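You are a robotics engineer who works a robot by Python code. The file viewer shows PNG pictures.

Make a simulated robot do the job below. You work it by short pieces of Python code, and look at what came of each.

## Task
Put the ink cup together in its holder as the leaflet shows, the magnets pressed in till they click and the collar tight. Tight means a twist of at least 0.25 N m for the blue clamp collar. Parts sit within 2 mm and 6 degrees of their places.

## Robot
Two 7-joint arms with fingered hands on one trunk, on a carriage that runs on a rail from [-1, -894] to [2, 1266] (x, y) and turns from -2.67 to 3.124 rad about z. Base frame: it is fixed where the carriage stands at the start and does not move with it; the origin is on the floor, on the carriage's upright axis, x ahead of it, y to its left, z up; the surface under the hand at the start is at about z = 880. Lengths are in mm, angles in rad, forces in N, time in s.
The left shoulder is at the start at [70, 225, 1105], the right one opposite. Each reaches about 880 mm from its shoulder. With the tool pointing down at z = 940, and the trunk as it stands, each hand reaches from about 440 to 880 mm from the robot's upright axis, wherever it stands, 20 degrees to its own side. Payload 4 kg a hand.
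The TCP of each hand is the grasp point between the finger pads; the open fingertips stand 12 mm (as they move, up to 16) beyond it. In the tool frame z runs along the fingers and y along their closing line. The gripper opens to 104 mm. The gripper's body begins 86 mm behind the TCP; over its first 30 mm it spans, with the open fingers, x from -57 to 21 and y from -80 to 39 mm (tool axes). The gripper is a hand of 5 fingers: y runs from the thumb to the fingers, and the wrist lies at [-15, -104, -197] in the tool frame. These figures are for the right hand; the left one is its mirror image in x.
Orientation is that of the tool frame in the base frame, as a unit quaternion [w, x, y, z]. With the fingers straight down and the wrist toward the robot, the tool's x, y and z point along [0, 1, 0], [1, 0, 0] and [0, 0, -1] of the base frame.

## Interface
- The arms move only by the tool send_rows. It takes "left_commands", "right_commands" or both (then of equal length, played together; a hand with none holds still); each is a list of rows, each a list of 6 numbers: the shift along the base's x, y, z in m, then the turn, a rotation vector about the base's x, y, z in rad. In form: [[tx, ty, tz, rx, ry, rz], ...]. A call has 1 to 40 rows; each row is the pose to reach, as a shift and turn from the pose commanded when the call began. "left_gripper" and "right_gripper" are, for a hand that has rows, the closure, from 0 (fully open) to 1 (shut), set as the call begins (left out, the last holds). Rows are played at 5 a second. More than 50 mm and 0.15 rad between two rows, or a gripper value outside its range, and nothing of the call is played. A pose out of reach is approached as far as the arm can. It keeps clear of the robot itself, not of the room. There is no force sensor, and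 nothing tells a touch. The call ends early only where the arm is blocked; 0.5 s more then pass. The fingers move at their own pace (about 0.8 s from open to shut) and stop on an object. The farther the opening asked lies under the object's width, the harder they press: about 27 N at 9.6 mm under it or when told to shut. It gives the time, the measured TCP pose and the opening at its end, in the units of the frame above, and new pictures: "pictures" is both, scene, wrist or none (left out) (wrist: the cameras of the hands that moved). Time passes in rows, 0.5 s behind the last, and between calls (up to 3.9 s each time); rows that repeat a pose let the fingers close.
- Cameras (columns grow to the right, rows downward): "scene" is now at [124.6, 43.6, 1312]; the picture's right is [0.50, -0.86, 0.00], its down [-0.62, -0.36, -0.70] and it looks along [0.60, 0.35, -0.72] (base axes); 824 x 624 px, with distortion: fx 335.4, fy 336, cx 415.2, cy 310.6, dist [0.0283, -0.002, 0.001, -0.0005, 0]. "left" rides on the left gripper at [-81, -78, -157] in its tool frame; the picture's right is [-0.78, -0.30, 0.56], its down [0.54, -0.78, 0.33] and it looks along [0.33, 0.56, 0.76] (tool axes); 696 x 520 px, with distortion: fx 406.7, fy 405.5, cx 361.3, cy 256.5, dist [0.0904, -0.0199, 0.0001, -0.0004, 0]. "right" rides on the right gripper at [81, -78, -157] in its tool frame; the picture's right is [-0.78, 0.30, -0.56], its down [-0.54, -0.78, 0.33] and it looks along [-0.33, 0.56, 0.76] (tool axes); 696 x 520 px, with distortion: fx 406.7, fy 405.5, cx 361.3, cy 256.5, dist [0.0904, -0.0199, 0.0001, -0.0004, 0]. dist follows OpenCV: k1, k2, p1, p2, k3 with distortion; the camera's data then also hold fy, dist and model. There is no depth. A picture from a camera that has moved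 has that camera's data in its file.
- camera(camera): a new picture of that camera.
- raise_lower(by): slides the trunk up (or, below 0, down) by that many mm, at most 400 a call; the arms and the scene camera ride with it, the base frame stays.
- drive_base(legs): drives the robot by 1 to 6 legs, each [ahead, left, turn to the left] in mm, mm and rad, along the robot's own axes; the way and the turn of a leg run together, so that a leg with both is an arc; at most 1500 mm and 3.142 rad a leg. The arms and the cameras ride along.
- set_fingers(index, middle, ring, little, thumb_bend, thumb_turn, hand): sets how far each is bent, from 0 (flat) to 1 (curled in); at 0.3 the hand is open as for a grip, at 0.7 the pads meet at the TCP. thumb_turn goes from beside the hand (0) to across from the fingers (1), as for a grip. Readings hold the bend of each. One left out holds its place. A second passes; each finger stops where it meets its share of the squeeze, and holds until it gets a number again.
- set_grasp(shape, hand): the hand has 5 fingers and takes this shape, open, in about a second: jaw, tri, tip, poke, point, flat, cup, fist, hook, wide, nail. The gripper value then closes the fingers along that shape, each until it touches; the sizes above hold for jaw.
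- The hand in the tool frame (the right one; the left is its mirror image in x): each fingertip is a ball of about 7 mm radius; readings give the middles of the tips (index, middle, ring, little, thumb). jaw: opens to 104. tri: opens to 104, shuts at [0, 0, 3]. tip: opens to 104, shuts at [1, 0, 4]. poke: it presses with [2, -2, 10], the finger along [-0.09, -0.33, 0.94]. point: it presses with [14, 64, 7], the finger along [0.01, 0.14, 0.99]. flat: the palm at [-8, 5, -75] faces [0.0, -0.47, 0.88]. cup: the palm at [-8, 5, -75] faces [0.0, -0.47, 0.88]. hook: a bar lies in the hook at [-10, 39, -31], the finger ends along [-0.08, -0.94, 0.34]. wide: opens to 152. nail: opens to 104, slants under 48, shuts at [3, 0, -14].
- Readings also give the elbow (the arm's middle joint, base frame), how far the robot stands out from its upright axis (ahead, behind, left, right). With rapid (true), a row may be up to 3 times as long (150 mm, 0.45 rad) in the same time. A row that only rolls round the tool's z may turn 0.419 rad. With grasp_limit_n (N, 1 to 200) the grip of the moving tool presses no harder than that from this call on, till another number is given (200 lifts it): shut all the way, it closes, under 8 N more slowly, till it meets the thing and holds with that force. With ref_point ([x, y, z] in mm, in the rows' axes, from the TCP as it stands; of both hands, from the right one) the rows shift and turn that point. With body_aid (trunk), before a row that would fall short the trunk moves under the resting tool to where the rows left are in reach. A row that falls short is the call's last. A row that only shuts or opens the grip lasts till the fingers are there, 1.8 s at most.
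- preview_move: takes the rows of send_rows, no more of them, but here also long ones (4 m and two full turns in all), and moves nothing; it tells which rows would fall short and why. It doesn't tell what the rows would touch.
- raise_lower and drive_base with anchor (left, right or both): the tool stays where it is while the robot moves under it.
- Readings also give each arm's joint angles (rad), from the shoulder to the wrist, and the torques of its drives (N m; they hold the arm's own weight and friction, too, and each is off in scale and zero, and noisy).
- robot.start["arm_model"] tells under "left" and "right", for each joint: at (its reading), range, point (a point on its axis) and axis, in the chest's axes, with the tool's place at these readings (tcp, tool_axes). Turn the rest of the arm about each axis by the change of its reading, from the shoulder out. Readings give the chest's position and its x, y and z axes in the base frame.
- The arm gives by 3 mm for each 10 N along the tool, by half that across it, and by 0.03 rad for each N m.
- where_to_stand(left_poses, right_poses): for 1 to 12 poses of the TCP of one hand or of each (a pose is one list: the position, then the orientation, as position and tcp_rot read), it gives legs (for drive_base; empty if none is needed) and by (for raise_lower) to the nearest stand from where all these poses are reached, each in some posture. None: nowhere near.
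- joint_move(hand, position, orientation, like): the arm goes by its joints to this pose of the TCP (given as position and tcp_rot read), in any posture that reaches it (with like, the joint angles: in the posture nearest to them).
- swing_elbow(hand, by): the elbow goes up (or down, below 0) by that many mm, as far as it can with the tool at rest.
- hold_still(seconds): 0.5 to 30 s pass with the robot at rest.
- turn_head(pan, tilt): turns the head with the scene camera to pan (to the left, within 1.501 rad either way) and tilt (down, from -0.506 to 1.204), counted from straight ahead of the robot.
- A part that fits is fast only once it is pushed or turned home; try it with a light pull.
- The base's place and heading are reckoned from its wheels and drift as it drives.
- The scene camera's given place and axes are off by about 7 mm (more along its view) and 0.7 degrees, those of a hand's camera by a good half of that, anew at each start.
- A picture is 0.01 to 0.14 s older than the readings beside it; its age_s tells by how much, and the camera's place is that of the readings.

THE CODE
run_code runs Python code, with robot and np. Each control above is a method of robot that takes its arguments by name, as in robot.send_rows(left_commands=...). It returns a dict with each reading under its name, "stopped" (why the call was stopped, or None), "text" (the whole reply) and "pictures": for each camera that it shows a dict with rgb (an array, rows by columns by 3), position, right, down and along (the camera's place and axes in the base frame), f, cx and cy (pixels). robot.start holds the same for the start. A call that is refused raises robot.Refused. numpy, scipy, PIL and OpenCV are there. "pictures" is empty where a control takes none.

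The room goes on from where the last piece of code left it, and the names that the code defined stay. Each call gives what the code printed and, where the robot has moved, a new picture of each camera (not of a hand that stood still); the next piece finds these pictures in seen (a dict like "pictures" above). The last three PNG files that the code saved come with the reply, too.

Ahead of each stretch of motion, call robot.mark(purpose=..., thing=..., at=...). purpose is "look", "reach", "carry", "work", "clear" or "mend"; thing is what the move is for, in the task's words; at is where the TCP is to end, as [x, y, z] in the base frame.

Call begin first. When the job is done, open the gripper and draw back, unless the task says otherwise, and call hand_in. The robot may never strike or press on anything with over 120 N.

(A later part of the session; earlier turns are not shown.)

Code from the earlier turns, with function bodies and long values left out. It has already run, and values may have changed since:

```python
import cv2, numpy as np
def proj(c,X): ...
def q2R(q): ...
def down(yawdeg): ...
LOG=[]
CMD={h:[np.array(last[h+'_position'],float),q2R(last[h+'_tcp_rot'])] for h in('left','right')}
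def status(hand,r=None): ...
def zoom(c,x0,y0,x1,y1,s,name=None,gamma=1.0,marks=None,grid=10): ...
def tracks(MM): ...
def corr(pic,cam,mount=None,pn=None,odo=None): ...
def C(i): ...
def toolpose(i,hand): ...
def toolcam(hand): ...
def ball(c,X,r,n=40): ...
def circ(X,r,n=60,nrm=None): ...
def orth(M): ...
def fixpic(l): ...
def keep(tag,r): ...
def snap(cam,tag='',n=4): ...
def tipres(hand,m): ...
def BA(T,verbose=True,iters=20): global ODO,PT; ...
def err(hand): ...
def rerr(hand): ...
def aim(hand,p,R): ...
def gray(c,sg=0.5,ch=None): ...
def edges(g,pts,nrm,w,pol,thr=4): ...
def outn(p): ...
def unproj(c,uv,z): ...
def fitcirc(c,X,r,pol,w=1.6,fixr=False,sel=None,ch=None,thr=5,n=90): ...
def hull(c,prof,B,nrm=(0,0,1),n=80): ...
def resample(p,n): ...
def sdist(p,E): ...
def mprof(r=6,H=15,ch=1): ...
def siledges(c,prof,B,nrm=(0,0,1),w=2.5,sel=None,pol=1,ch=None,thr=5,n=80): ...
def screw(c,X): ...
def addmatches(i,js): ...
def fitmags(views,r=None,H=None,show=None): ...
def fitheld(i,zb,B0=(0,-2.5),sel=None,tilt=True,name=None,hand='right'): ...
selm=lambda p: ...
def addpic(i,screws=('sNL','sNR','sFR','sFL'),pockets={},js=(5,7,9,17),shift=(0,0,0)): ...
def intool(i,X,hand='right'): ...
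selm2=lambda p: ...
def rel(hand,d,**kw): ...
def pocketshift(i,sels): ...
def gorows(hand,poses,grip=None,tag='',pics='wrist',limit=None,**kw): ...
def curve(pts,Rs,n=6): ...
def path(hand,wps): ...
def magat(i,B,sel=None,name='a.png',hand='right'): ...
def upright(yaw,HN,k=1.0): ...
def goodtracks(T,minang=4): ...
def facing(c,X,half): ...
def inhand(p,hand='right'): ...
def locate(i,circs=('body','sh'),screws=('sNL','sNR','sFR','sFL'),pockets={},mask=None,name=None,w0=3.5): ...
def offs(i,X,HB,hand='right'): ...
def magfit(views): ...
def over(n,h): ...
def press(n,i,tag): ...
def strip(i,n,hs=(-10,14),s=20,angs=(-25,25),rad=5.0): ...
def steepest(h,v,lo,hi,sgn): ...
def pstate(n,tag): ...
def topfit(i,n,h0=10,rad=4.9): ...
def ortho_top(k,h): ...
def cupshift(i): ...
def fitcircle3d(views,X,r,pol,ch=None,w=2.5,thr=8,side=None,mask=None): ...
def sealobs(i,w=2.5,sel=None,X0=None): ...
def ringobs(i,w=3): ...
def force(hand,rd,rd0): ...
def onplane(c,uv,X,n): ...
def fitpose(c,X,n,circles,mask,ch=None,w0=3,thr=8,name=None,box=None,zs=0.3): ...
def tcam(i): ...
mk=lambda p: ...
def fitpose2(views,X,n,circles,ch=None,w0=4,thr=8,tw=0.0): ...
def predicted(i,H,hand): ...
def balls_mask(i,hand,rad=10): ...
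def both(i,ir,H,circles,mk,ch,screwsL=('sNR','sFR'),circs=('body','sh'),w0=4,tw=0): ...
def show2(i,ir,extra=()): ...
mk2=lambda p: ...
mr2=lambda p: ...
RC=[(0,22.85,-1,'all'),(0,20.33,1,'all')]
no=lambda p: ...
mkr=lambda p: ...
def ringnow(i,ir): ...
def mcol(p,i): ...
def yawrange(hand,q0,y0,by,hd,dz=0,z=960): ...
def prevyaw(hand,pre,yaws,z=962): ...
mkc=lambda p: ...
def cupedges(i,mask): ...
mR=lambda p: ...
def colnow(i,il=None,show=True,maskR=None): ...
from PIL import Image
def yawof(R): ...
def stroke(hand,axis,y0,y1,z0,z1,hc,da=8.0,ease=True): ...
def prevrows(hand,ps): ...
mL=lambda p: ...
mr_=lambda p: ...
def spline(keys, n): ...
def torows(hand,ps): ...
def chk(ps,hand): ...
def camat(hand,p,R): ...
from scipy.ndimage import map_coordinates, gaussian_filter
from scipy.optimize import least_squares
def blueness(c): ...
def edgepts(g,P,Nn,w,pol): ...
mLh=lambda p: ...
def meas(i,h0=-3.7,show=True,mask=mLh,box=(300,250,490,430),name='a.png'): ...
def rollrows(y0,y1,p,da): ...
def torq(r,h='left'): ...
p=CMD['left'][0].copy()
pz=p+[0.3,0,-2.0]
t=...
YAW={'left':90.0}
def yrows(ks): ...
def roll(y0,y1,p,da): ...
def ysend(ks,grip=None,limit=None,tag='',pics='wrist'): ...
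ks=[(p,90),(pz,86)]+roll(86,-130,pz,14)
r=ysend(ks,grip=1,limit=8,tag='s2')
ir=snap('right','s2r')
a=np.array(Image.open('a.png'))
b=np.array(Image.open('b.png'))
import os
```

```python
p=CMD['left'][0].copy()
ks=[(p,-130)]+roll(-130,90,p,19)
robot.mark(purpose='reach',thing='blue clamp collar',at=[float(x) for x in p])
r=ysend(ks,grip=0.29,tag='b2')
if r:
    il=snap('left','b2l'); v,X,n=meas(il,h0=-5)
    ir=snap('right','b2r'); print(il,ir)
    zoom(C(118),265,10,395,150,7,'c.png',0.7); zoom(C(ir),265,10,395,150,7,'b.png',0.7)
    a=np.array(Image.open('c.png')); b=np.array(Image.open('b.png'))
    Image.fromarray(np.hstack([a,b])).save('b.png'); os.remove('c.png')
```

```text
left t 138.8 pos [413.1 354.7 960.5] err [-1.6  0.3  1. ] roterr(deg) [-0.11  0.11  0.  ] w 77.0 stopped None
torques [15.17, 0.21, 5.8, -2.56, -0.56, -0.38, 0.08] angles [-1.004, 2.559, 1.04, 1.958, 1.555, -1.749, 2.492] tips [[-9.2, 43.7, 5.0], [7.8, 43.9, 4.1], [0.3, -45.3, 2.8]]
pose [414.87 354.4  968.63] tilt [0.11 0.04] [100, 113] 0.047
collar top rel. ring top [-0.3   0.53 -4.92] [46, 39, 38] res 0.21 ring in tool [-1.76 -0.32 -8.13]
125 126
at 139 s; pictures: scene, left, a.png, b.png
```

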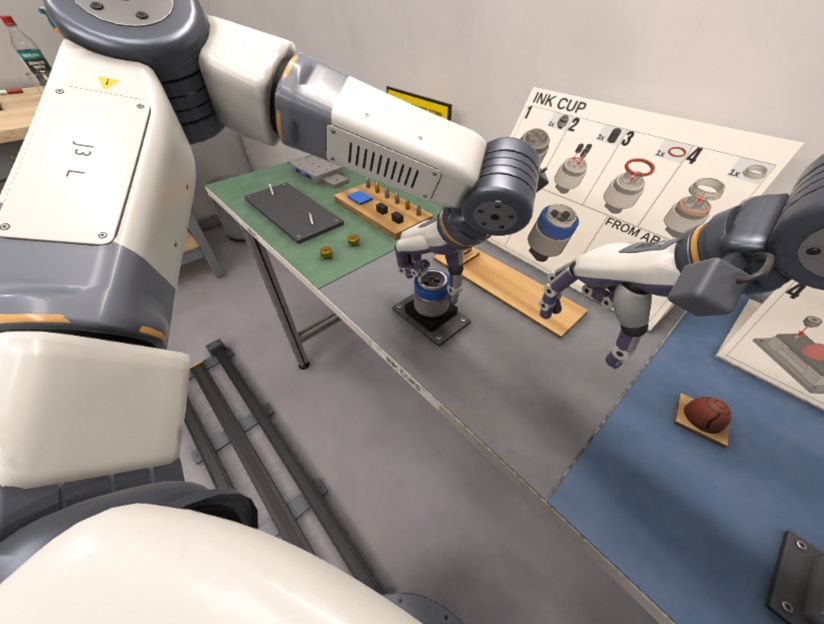

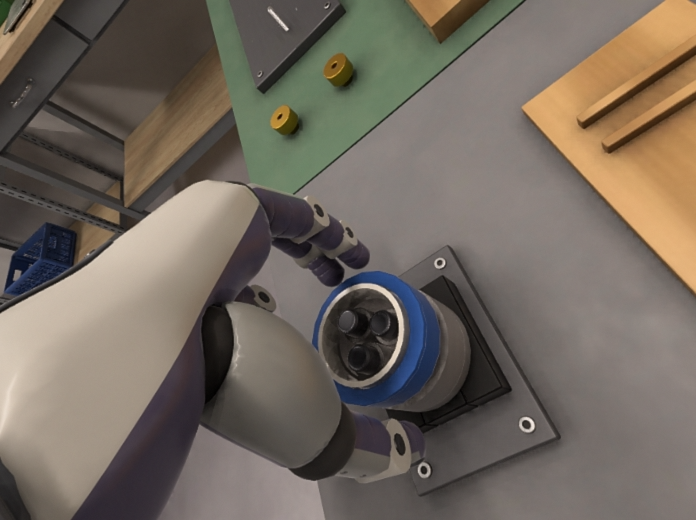

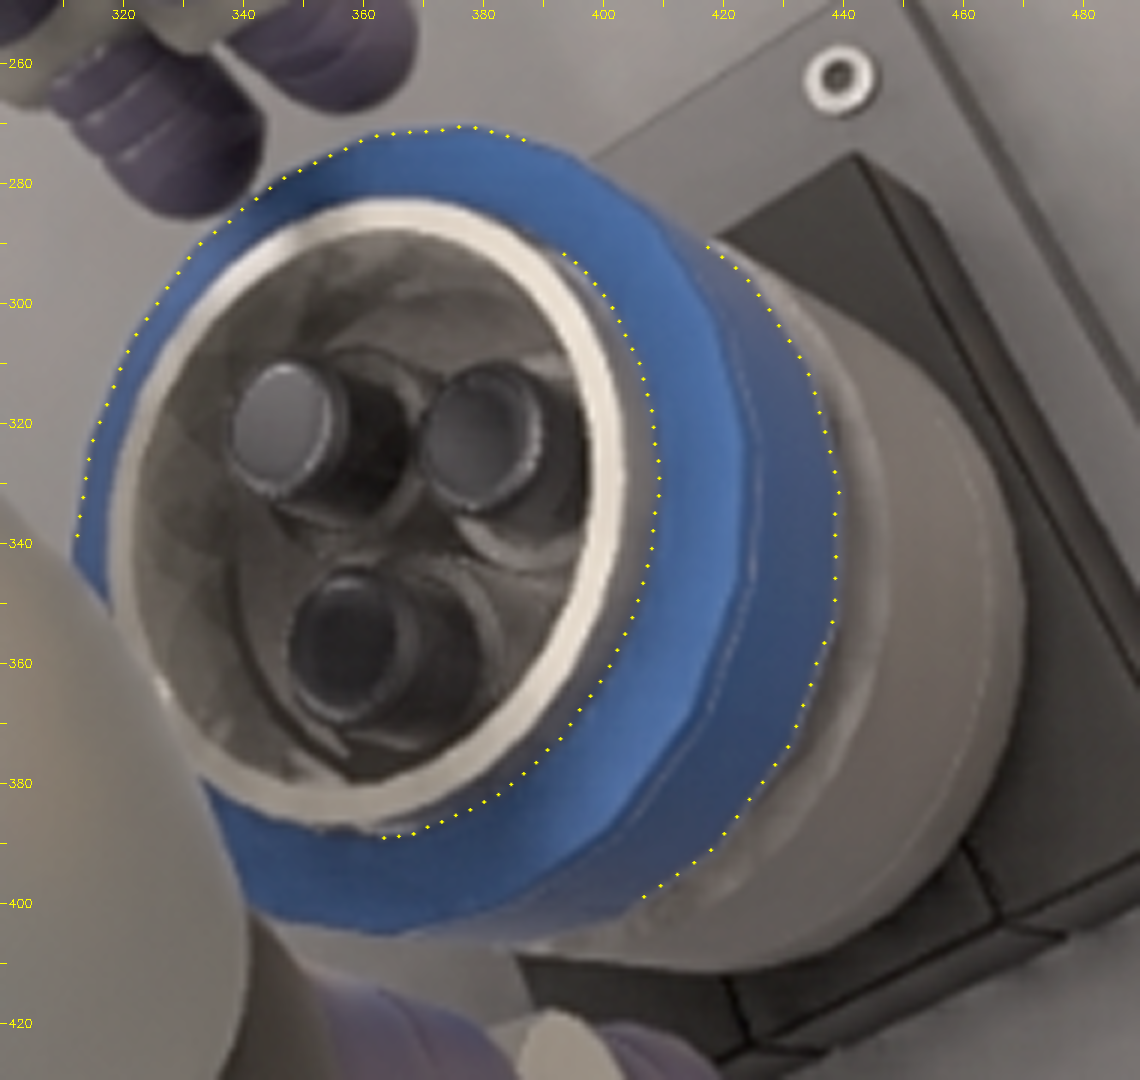

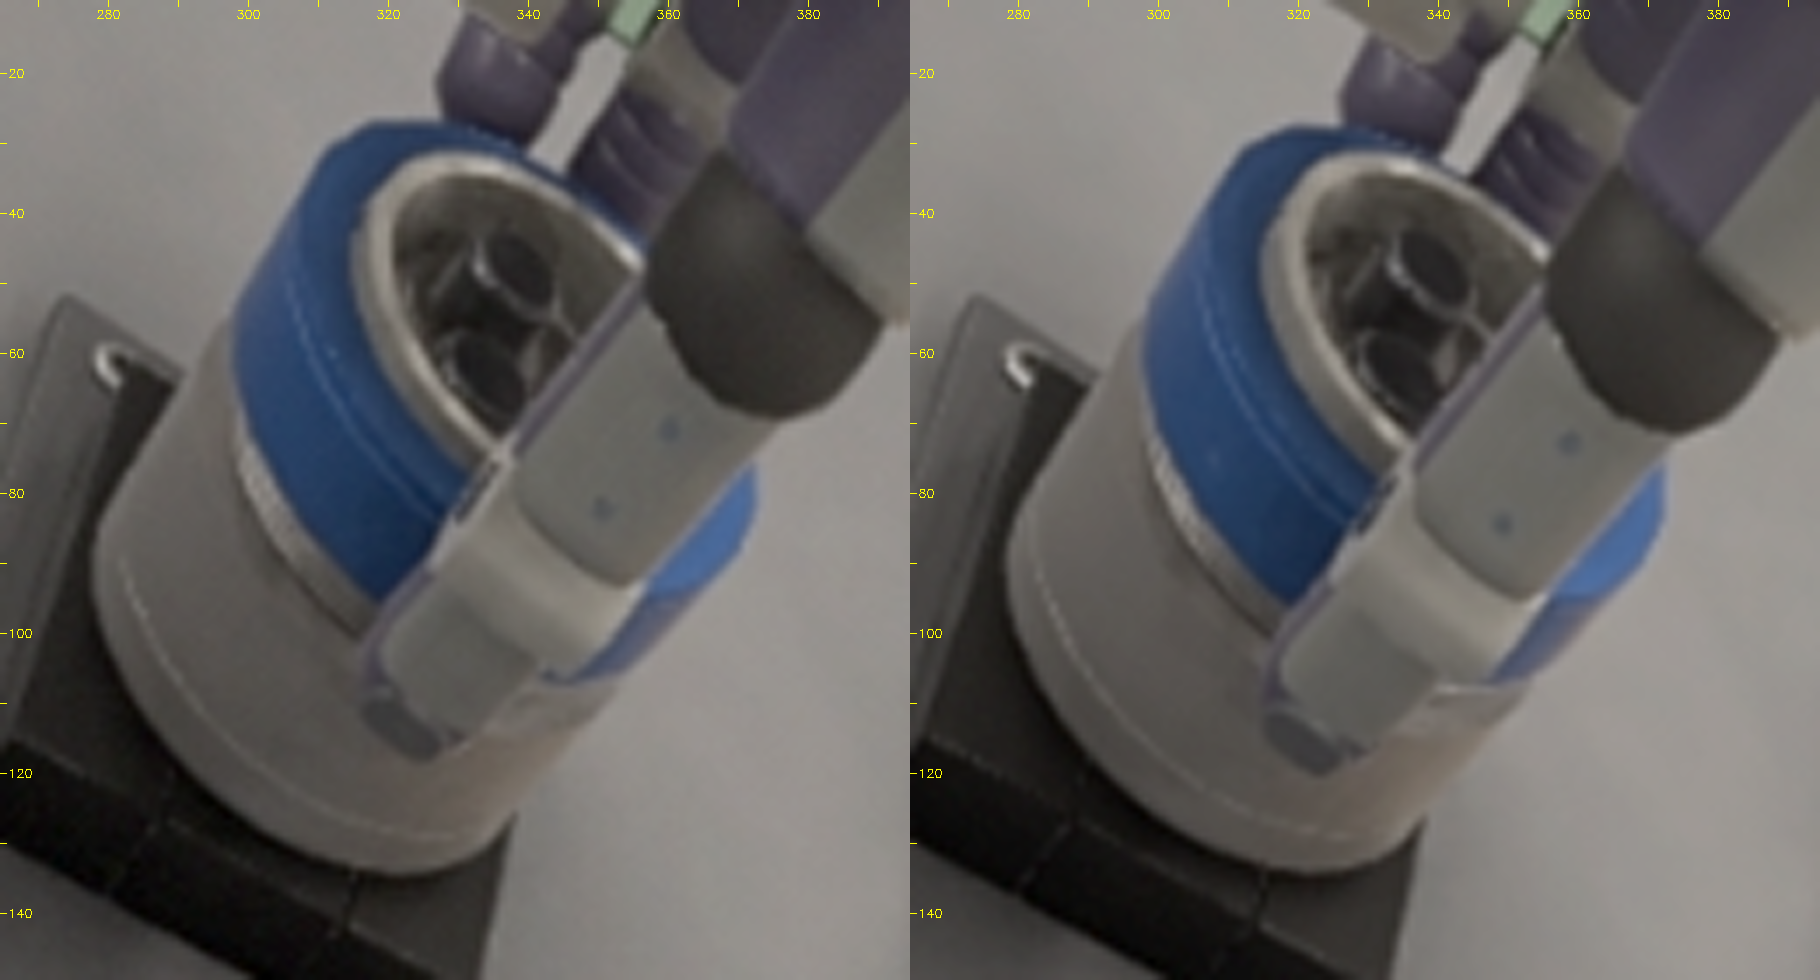

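```python
def fwd(tag,dz=1.0,y0=90,y1=-128,limit=8,da=15):
    p=CMD['left'][0].copy(); pz=p-[0,0,dz]
    ks=[(p,y0),(pz,y0-5)]+roll(y0-5,y1,pz,da)
    robot.mark(purpose='work',thing='blue clamp collar',at=[float(x) for x in pz])
    return ysend(ks,grip=1,limit=limit,tag=tag)
def back(tag,y1=90):
    p=CMD['left'][0].copy(); y0=YAW['left']
    robot.mark(purpose='reach',thing='blue clamp collar',at=[float(x) for x in p])
    return ysend([(p,y0)]+roll(y0,y1,p,19),grip=0.29,tag=tag)
r=fwd('s3')
if r:
    il=snap('left','s3l'); v,X,n=meas(il,h0=-5.8,name='b.png')
    r=back('b3')
    il=snap('left','b3l'); v,X,n=meas(il,h0=-5.8)
```

```text
left t 143.6 pos [414.9 355.6 959.1] err [0.2 1.2 0.6] roterr(deg) [-0.36  0.   -0.07] w 51.4 stopped None
torques [17.51, 0.54, 6.77, -2.48, 0.46, -0.38, 0.08] angles [-1.159, 2.445, 1.061, 1.408, 2.527, -1.641, -1.963] tips [[-9.9, 31.8, 4.3], [8.8, 30.8, 3.9], [0.3, -35.6, 4.0]]
pose [413.94 365.01 983.59] tilt [-13.82  -9.93] [36, 43] 0.148
collar top rel. ring top [-2.08 -1.89 -7.55] [13, 11, 28] res 0.38 ring in tool [ -6.45  -6.7  -24.55]
left t 147.9 pos [413.5 355.6 958.6] err [-1.2  1.2  0.1] roterr(deg) [-0.11  0.    0.23] w 75.6 stopped None
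torques [15.23, 0.28, 5.77, -2.55, -0.61, -0.39, 0.05] angles [-0.998, 2.559, 1.037, 1.958, 1.56, -1.747, 2.491] tips [[-8.5, 44.5, 4.3], [9.5, 43.6, 4.6], [0.2, -45.7, 3.3]]
pose [415.58 355.43 967.5 ] tilt [-0.16  0.02] [101, 114] 0.051
collar top rel. ring top [-0.37  0.4  -5.68] [46, 39, 38] res 0.2 ring in tool [-2.08 -0.2  -8.9 ]
at 148 s; pictures: scene, b.png, a.png
```

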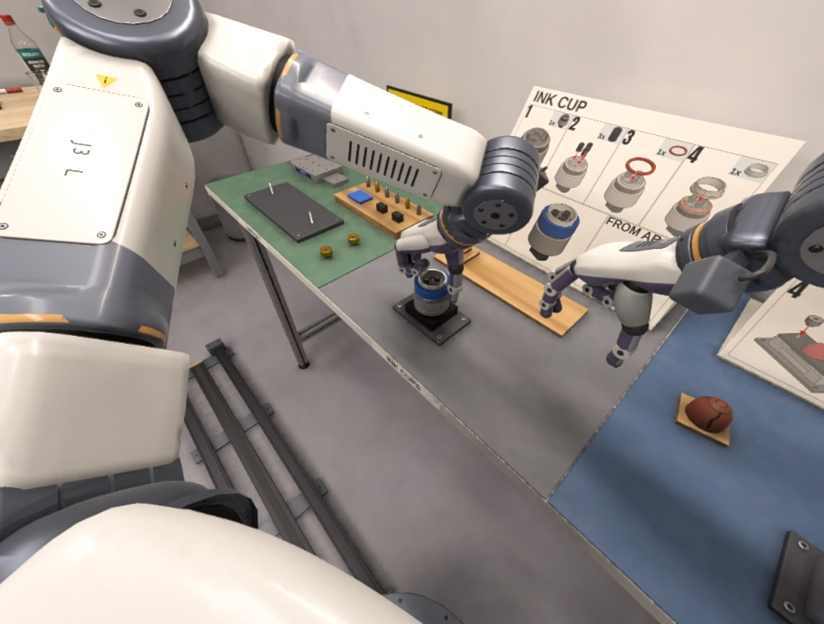

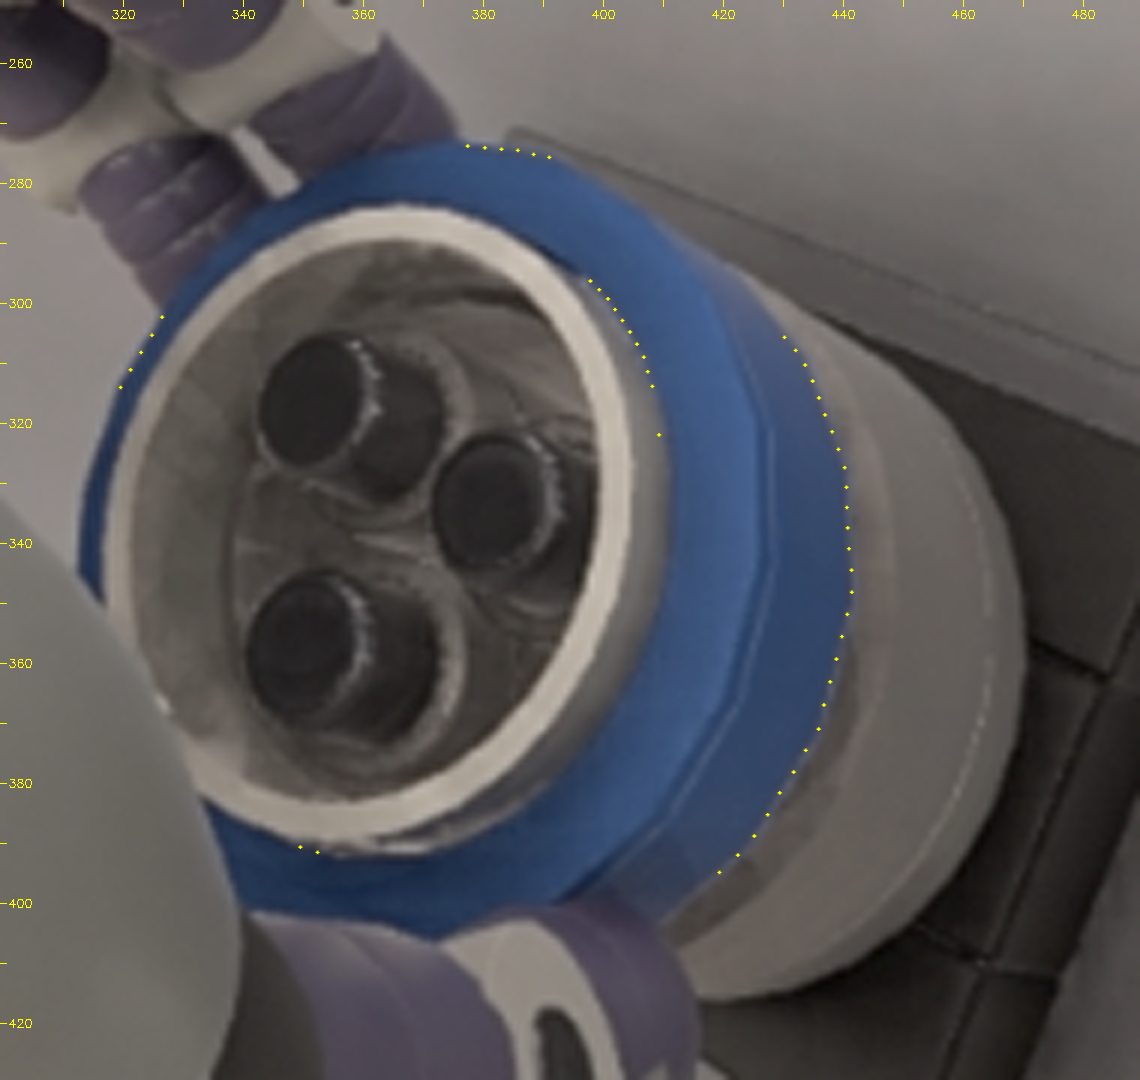

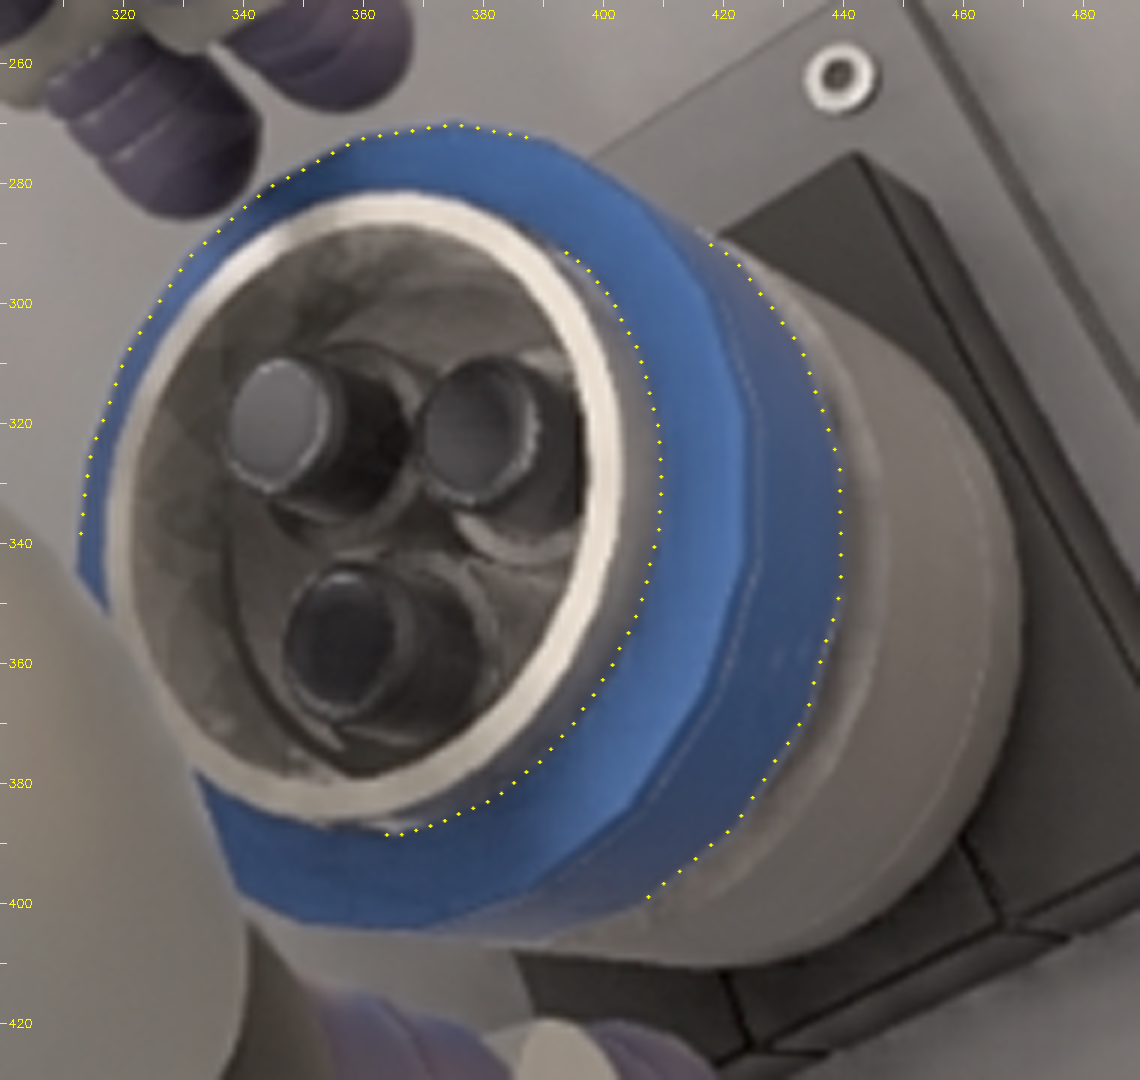

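```python
def meas2(i,ht=(-1.5,-0.6,-9),h0=-6,show=True,name='a.png',mask=mLh,box=(300,250,490,430)):
    c=C(i); rd=LOG[i]['rd']; R=q2R(rd['left_tcp_rot']); p=np.array(rd['left_position'])
    best=None
    X,n=fitpose(c,p+R@np.array(ht),np.array([0,0,1.]),RC,mask,w0=3.5)
    g=gaussian_filter(blueness(c),0.5)
    v=np.array([0,0,h0]); cp=c['position']
    def circs(v):
        T=X+np.array([v[0],v[1],0])+n*v[2]; res=[]
        for dz,r,pol,side in [(0,23.42,1,'near'),(0,29.75,-1,'far'),(-16,29.75,-1,'near')]:
            Q=circ(T+n*dz,r,240,n); d=(Q-(T+n*dz))[:,:2]/r; u=(cp-T)[:2]; u/=np.linalg.norm(u)
            f=d@u; sel=f>0.35 if side=='near' else f<0.1
            P=proj(c,Q); t=np.roll(P,-1,0)-np.roll(P,1,0); Nn=np.c_[t[:,1],-t[:,0]]; Nn/=np.linalg.norm(Nn,axis=1)[:,None]
            Nn*=np.sign(((P-P.mean(0))*Nn).sum(1))[:,None]
            res.append((P,Nn,sel,pol,np.arctan2(d[:,1],d[:,0])))
        return res
    for it,w in enumerate((4,2.5,2)):
        obs=[]
        for P,Nn,sel,pol,an in circs(v):
            e,st=edgepts(g,P,Nn,w,pol); ok=sel&(st>0.03)&~mask(P)
            obs.append((P+e[:,None]*Nn,Nn,ok,an))
        def f(v):
            return np.concatenate([(((P-E)*N0).sum(1))[ok] for (P,_,_,_,_),(E,N0,ok,_) in zip(circs(v),obs)]+[v[:2]*0.7])
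        s=least_squares(f,v,loss='soft_l1',f_scale=0.3); v=s.x
    # facet phase from the outer edges
    cs=circs(v); A=[];Rr=[]
    for k in (1,2):
        P=cs[k][0]; E,N0,ok,an=obs[k]; e=((E-P)*N0).sum(1)[ok]; a=an[ok]
        e=e-np.polyval(np.polyfit(np.unwrap(a),e,2),np.unwrap(a)) if False else e-gaussian_filter(e,6)
        A.append(a);Rr.append(e)
    A=np.concatenate(A);Rr=np.concatenate(Rr)
    amp={m:np.mean(Rr*np.exp(1j*m*A)) for m in (16,18,20,22,24)}
    m=max(amp,key=lambda k:abs(amp[k])); ph=np.degrees(np.angle(amp[20]))/20%18
    print('collar rel. ring',v.round(2),'res',np.median(abs(s.fun)).round(2),'ring in tool',np.round(intool(i,X,'left'),2),'facets',m,'phase %.1f amp %.2f'%(ph,abs(amp[20])),'in hand %.1f'%((ph-yawof(R))%18))
    if show: zoom(c,*box,6,name,0.7)
    return v,X,n,ph
idx=[i for i in range(118,len(LOG)) if LOG[i]['tag'] in('h1l','s2l','b2l','s3l','b3l')]
for i,z,h in zip(idx,(-6,-7.6,-8.1,-8.8,-8.9),(-4,-5,-5,-5.7,-5.7)):
    print(LOG[i]['tag']); meas2(i,ht=(-1.6,-0.6,z),h0=h,show=False)
r=fwd('s4')
il=snap('left','s4l'); meas2(il,ht=(-1.6,-0.6,-9.7),h0=-6.6)
```

```text
h1l
pose [414.87 354.05 967.96] tilt [-0.03  0.02] [104, 120] 0.048
collar rel. ring [-0.36  0.57 -4.04] res 0.21 ring in tool [-1.56 -0.77 -5.96] facets 20 phase 1.2 amp 0.13 in hand 1.2
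s2l
pose [414.73 355.43 967.49] tilt [-0.84  0.08] [99, 107] 0.046
collar rel. ring [ 0.1  -0.13 -4.46] res 0.29 ring in tool [-1.24 -1.04 -7.6 ] facets 20 phase 16.8 amp 0.15 in hand 2.6
b2l
pose [414.87 354.39 968.64] tilt [0.1  0.05] [100, 113] 0.047
collar rel. ring [-0.3   0.52 -4.91] res 0.21 ring in tool [-1.76 -0.33 -8.14] facets 20 phase 16.0 amp 0.13 in hand 16.0
s3l
pose [414.16 358.65 968.69] tilt [-1.1  1. ] [98, 108] 0.047
collar rel. ring [ 0.12 -0.12 -5.3 ] res 0.29 ring in tool [-2.42 -1.9  -9.61] facets 20 phase 2.1 amp 0.16 in hand 4.1
b3l
pose [415.58 355.43 967.49] tilt [-0.17  0.01] [101, 114] 0.051
collar rel. ring [-0.37  0.39 -5.66] res 0.18 ring in tool [-2.08 -0.2  -8.89] facets 20 phase 1.1 amp 0.13 in hand 0.8
left t 152.5 pos [415.  355.6 957.7] err [0.3 1.2 0.2] roterr(deg) [-0.29 -0.14 -0.07] w 52.7 stopped None
torques [17.93, 1.0, 7.46, -1.62, 0.95, -0.65, 0.04] angles [-1.162, 2.443, 1.061, 1.412, 2.522, -1.635, -1.963] tips [[-8.4, 34.5, 4.1], [9.7, 33.6, 4.2], [0.2, -34.6, 3.2]]
pose [414.65 356.27 968.17] tilt [-0.72  0.14] [95, 101] 0.048
collar rel. ring [ 0.05  0.02 -5.76] res 0.24 ring in tool [ -0.62  -0.28 -10.47] facets 20 phase 15.0 amp 0.10 in hand 17.0
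at 153 s; pictures: scene, left, a.png
```

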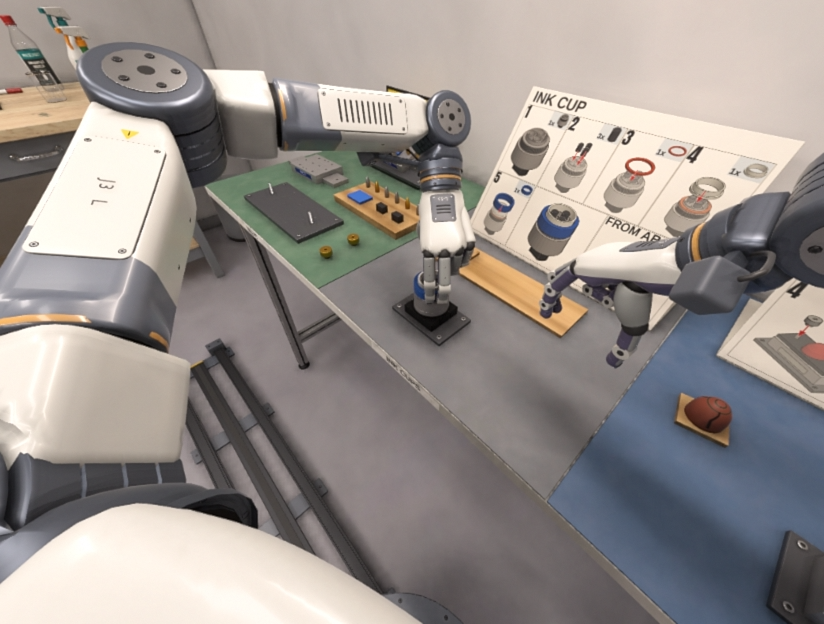

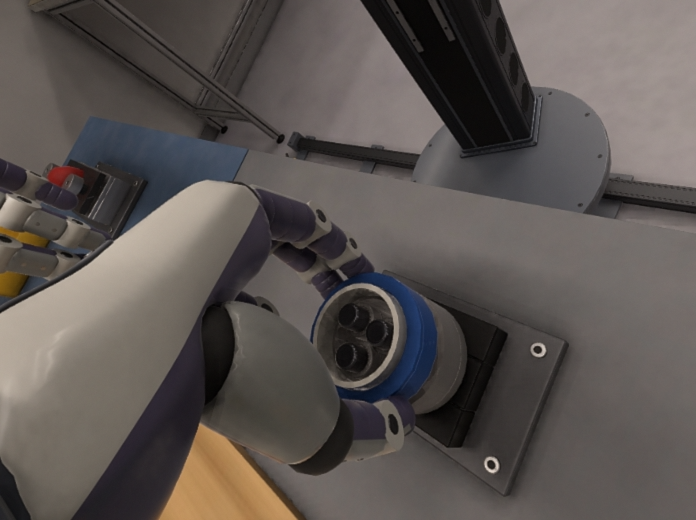

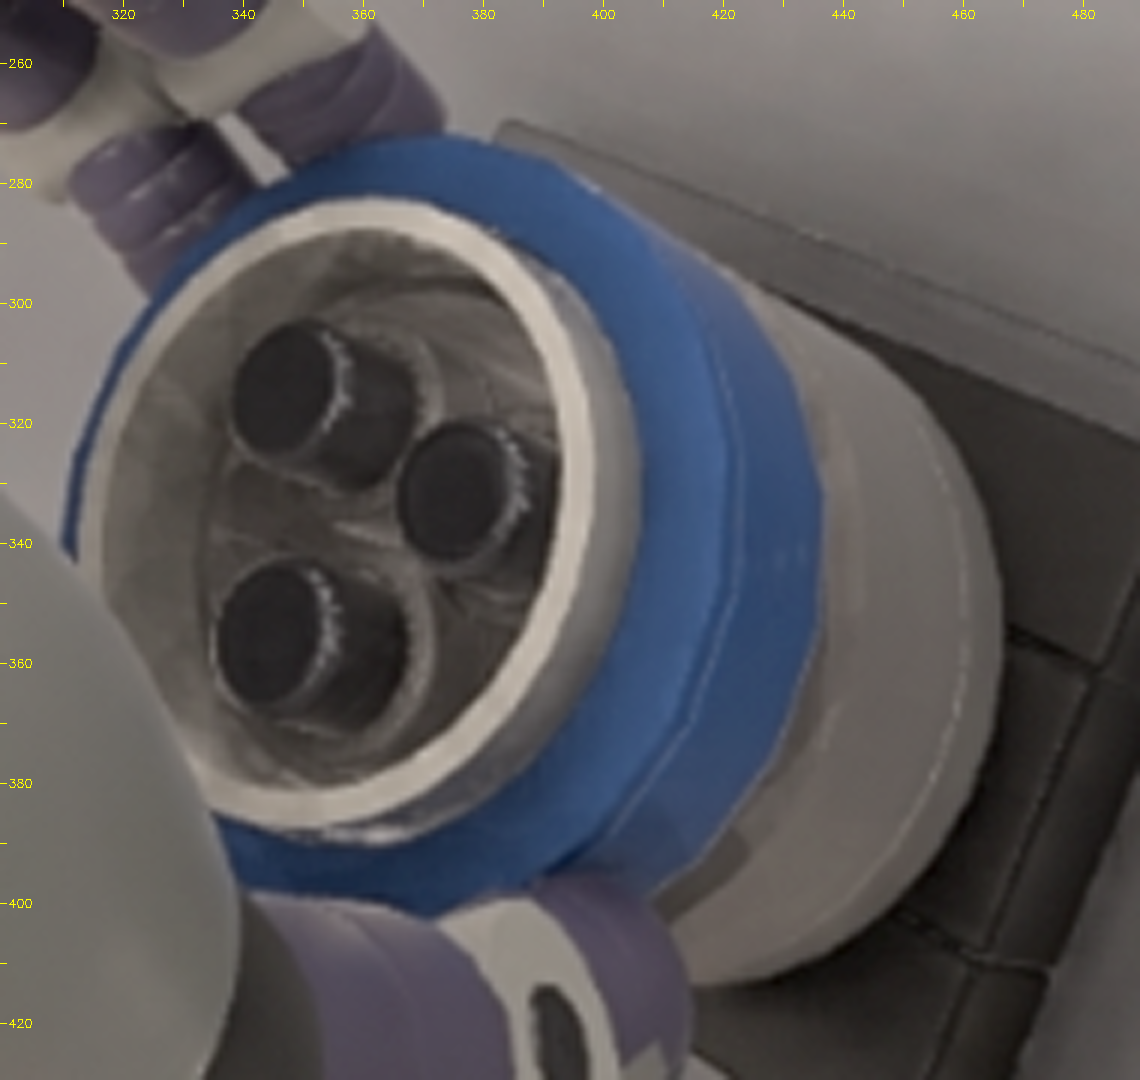

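```python
r=back('b4')
il=snap('left','b4l'); meas2(il,ht=(-1.8,-0.3,-10),h0=-6.5)
```

```text
left t 157.1 pos [414.5 354.6 957.5] err [-0.2  0.2  0. ] roterr(deg) [ 0.23 -0.11  0.11] w 75.4 stopped None
torques [15.97, 0.18, 5.74, -2.57, -0.49, -0.48, 0.06] angles [-1.0, 2.566, 1.03, 1.958, 1.557, -1.744, 2.496] tips [[-7.8, 44.2, 4.4], [8.4, 44.6, 4.7], [0.3, -45.5, 2.5]]
pose [415.99 354.39 967.62] tilt [0.   0.04] [96, 105] 0.046
collar rel. ring [-0.24  0.2  -6.14] res 0.21 ring in tool [ -1.49  -0.16 -10.12] facets 20 phase 14.2 amp 0.12 in hand 14.1
at 157 s; pictures: scene, left, a.png
```

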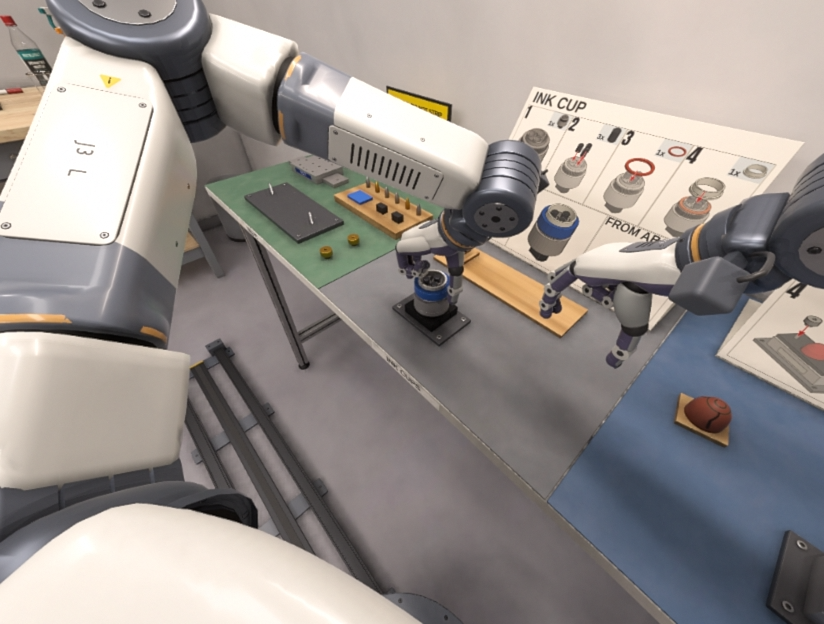

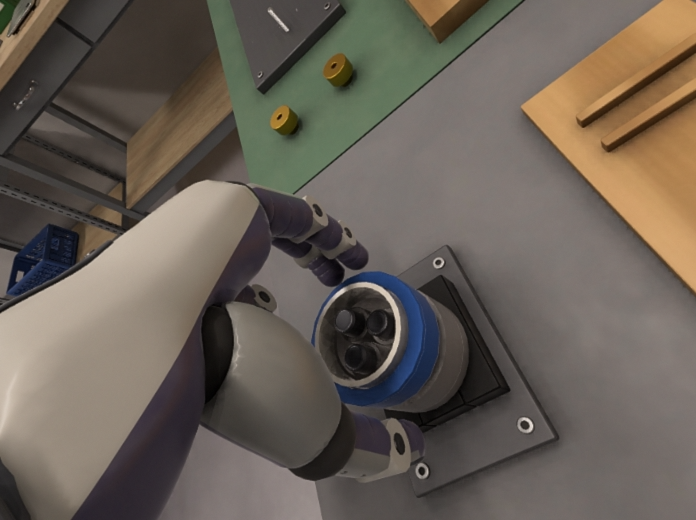

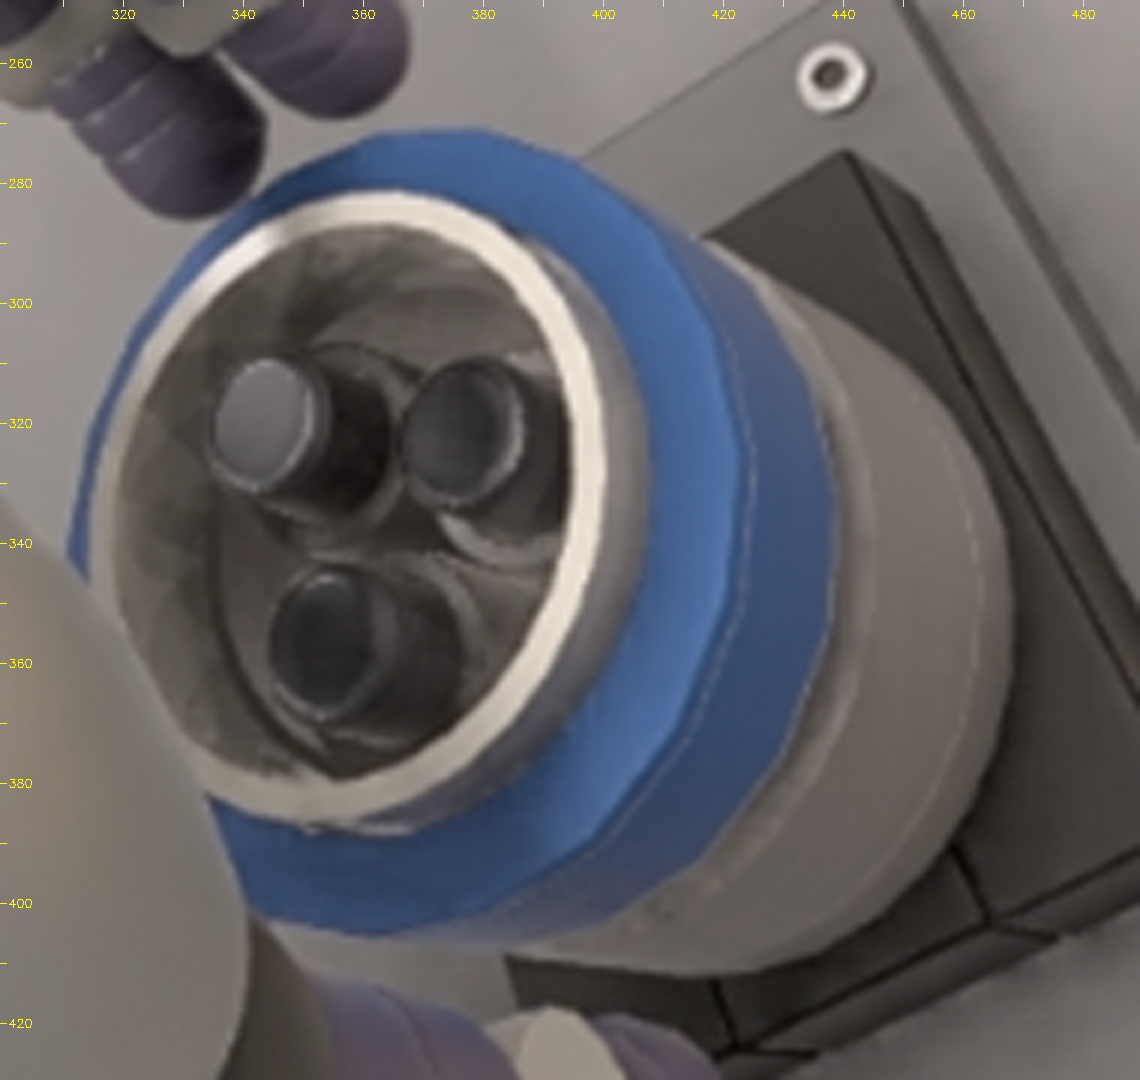

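```python
r=fwd('s5',dz=0.8,limit=10)
il=snap('left','s5l'); meas2(il,ht=(-1.2,-0.6,-11),h0=-7)
```

```text
left t 162.2 pos [412.7 354.9 955.6] err [-2.   0.5 -1.1] roterr(deg) [0.   0.   0.19] w 51.8 stopped None
torques [17.23, 0.43, 6.39, -1.98, 0.67, -0.52, 0.12] angles [-1.164, 2.442, 1.061, 1.417, 2.519, -1.634, -1.957] tips [[-7.8, 32.9, 4.2], [8.7, 32.7, 4.2], [1.1, -35.9, 3.3]]
pose [412.3  357.3  966.96] tilt [-1.28  0.58] [94, 101] 0.05
collar rel. ring [ 0.12  0.31 -6.04] res 0.22 ring in tool [ -1.79  -1.65 -11.36] facets 20 phase 11.9 amp 0.09 in hand 13.7
at 162 s; pictures: scene, left, a.png
```

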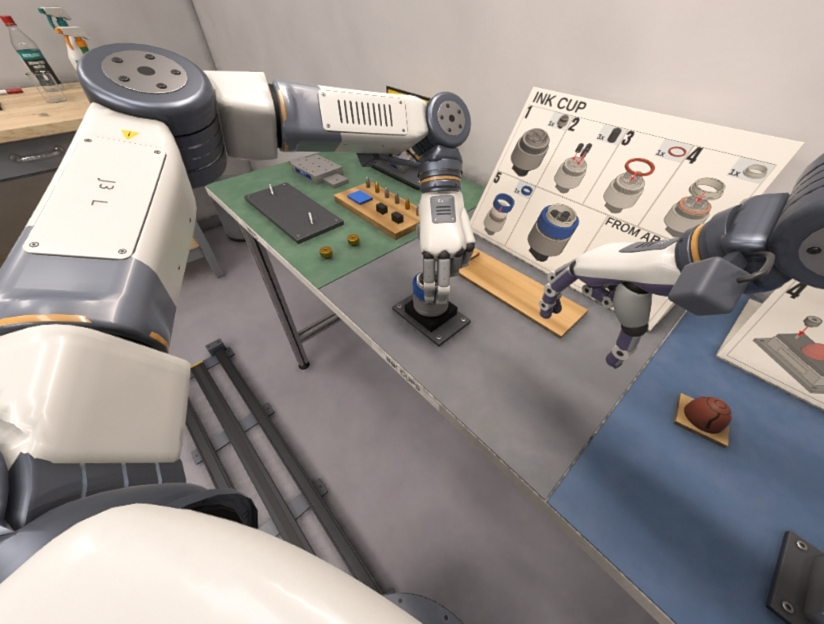

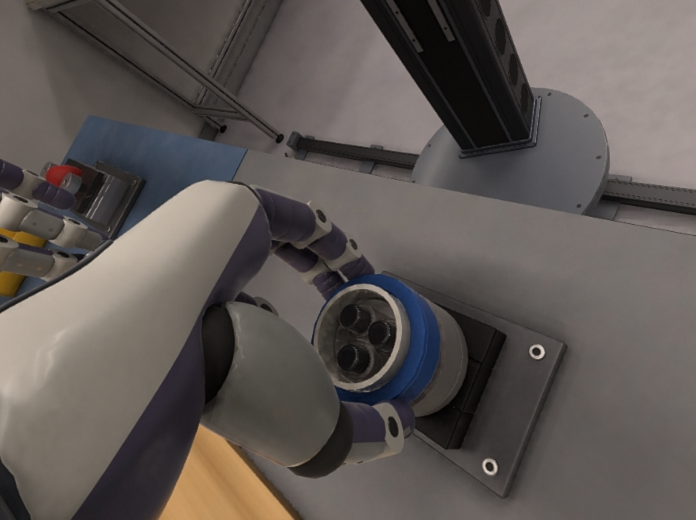

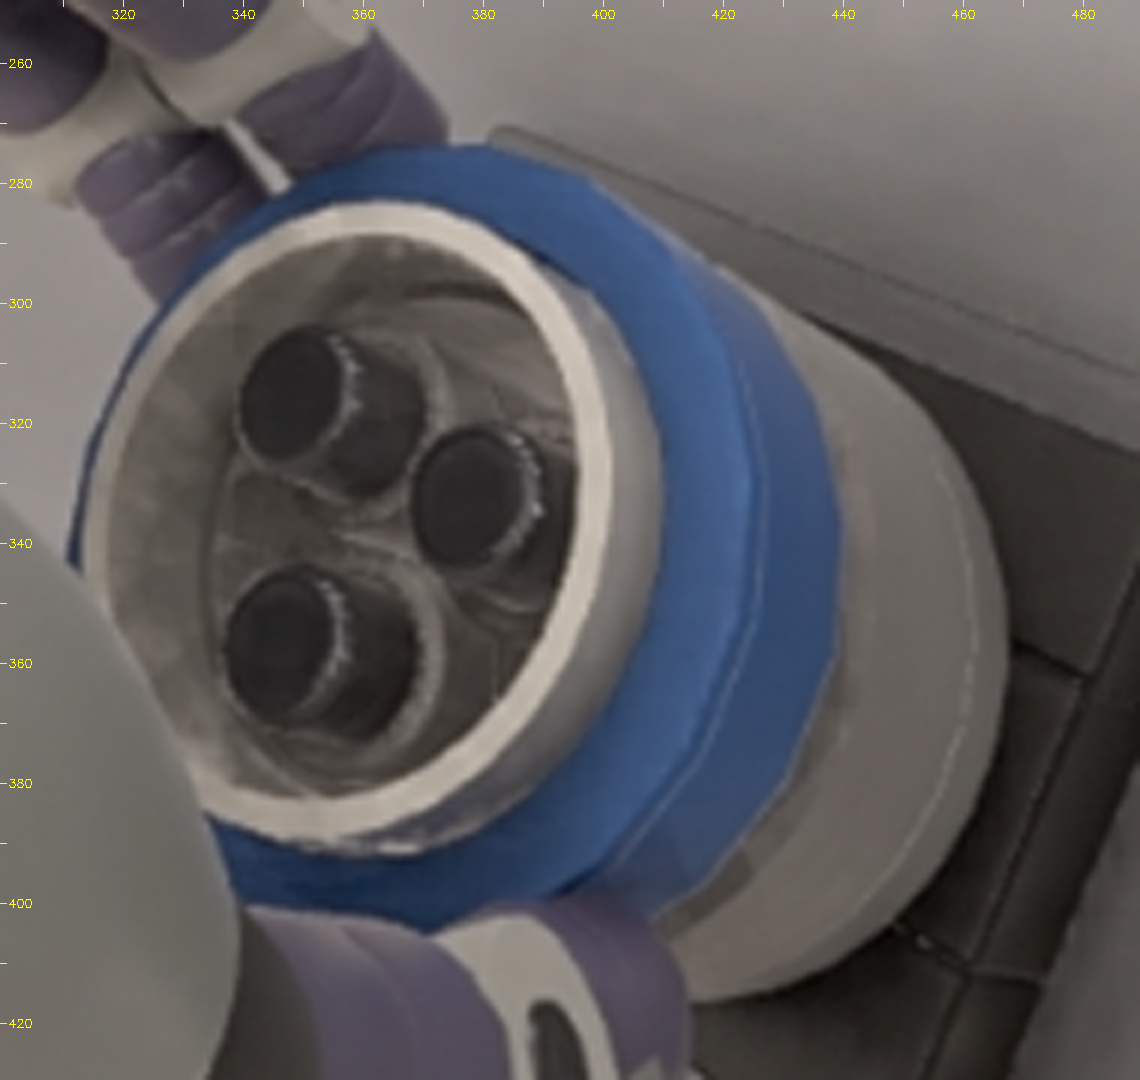

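```python
r=back('b5')
il=snap('left','b5l'); meas2(il,ht=(-1.6,-0.3,-11),h0=-7.2)
ir=snap('right','b5r'); zoom(C(ir),265,10,395,150,7,'b.png',0.7)
```

```text
left t 166.4 pos [414.9 356.2 957.7] err [0.2 1.8 1. ] roterr(deg) [-0.11 -0.11  0.  ] w 74.5 stopped None
torques [15.53, 0.42, 5.8, -2.88, -0.53, -0.37, 0.0] angles [-1.007, 2.559, 1.038, 1.96, 1.548, -1.745, 2.496] tips [[-8.1, 43.8, 3.6], [9.1, 44.6, 3.8], [-0.3, -45.8, 3.0]]
pose [415.84 355.69 968.33] tilt [-0.04 -0.03] [95, 101] 0.046
collar rel. ring [-0.12 -0.01 -6.63] res 0.25 ring in tool [ -0.96  -0.51 -10.62] facets 20 phase 11.7 amp 0.13 in hand 11.7
at 166 s; pictures: scene, left, a.png, b.png
```

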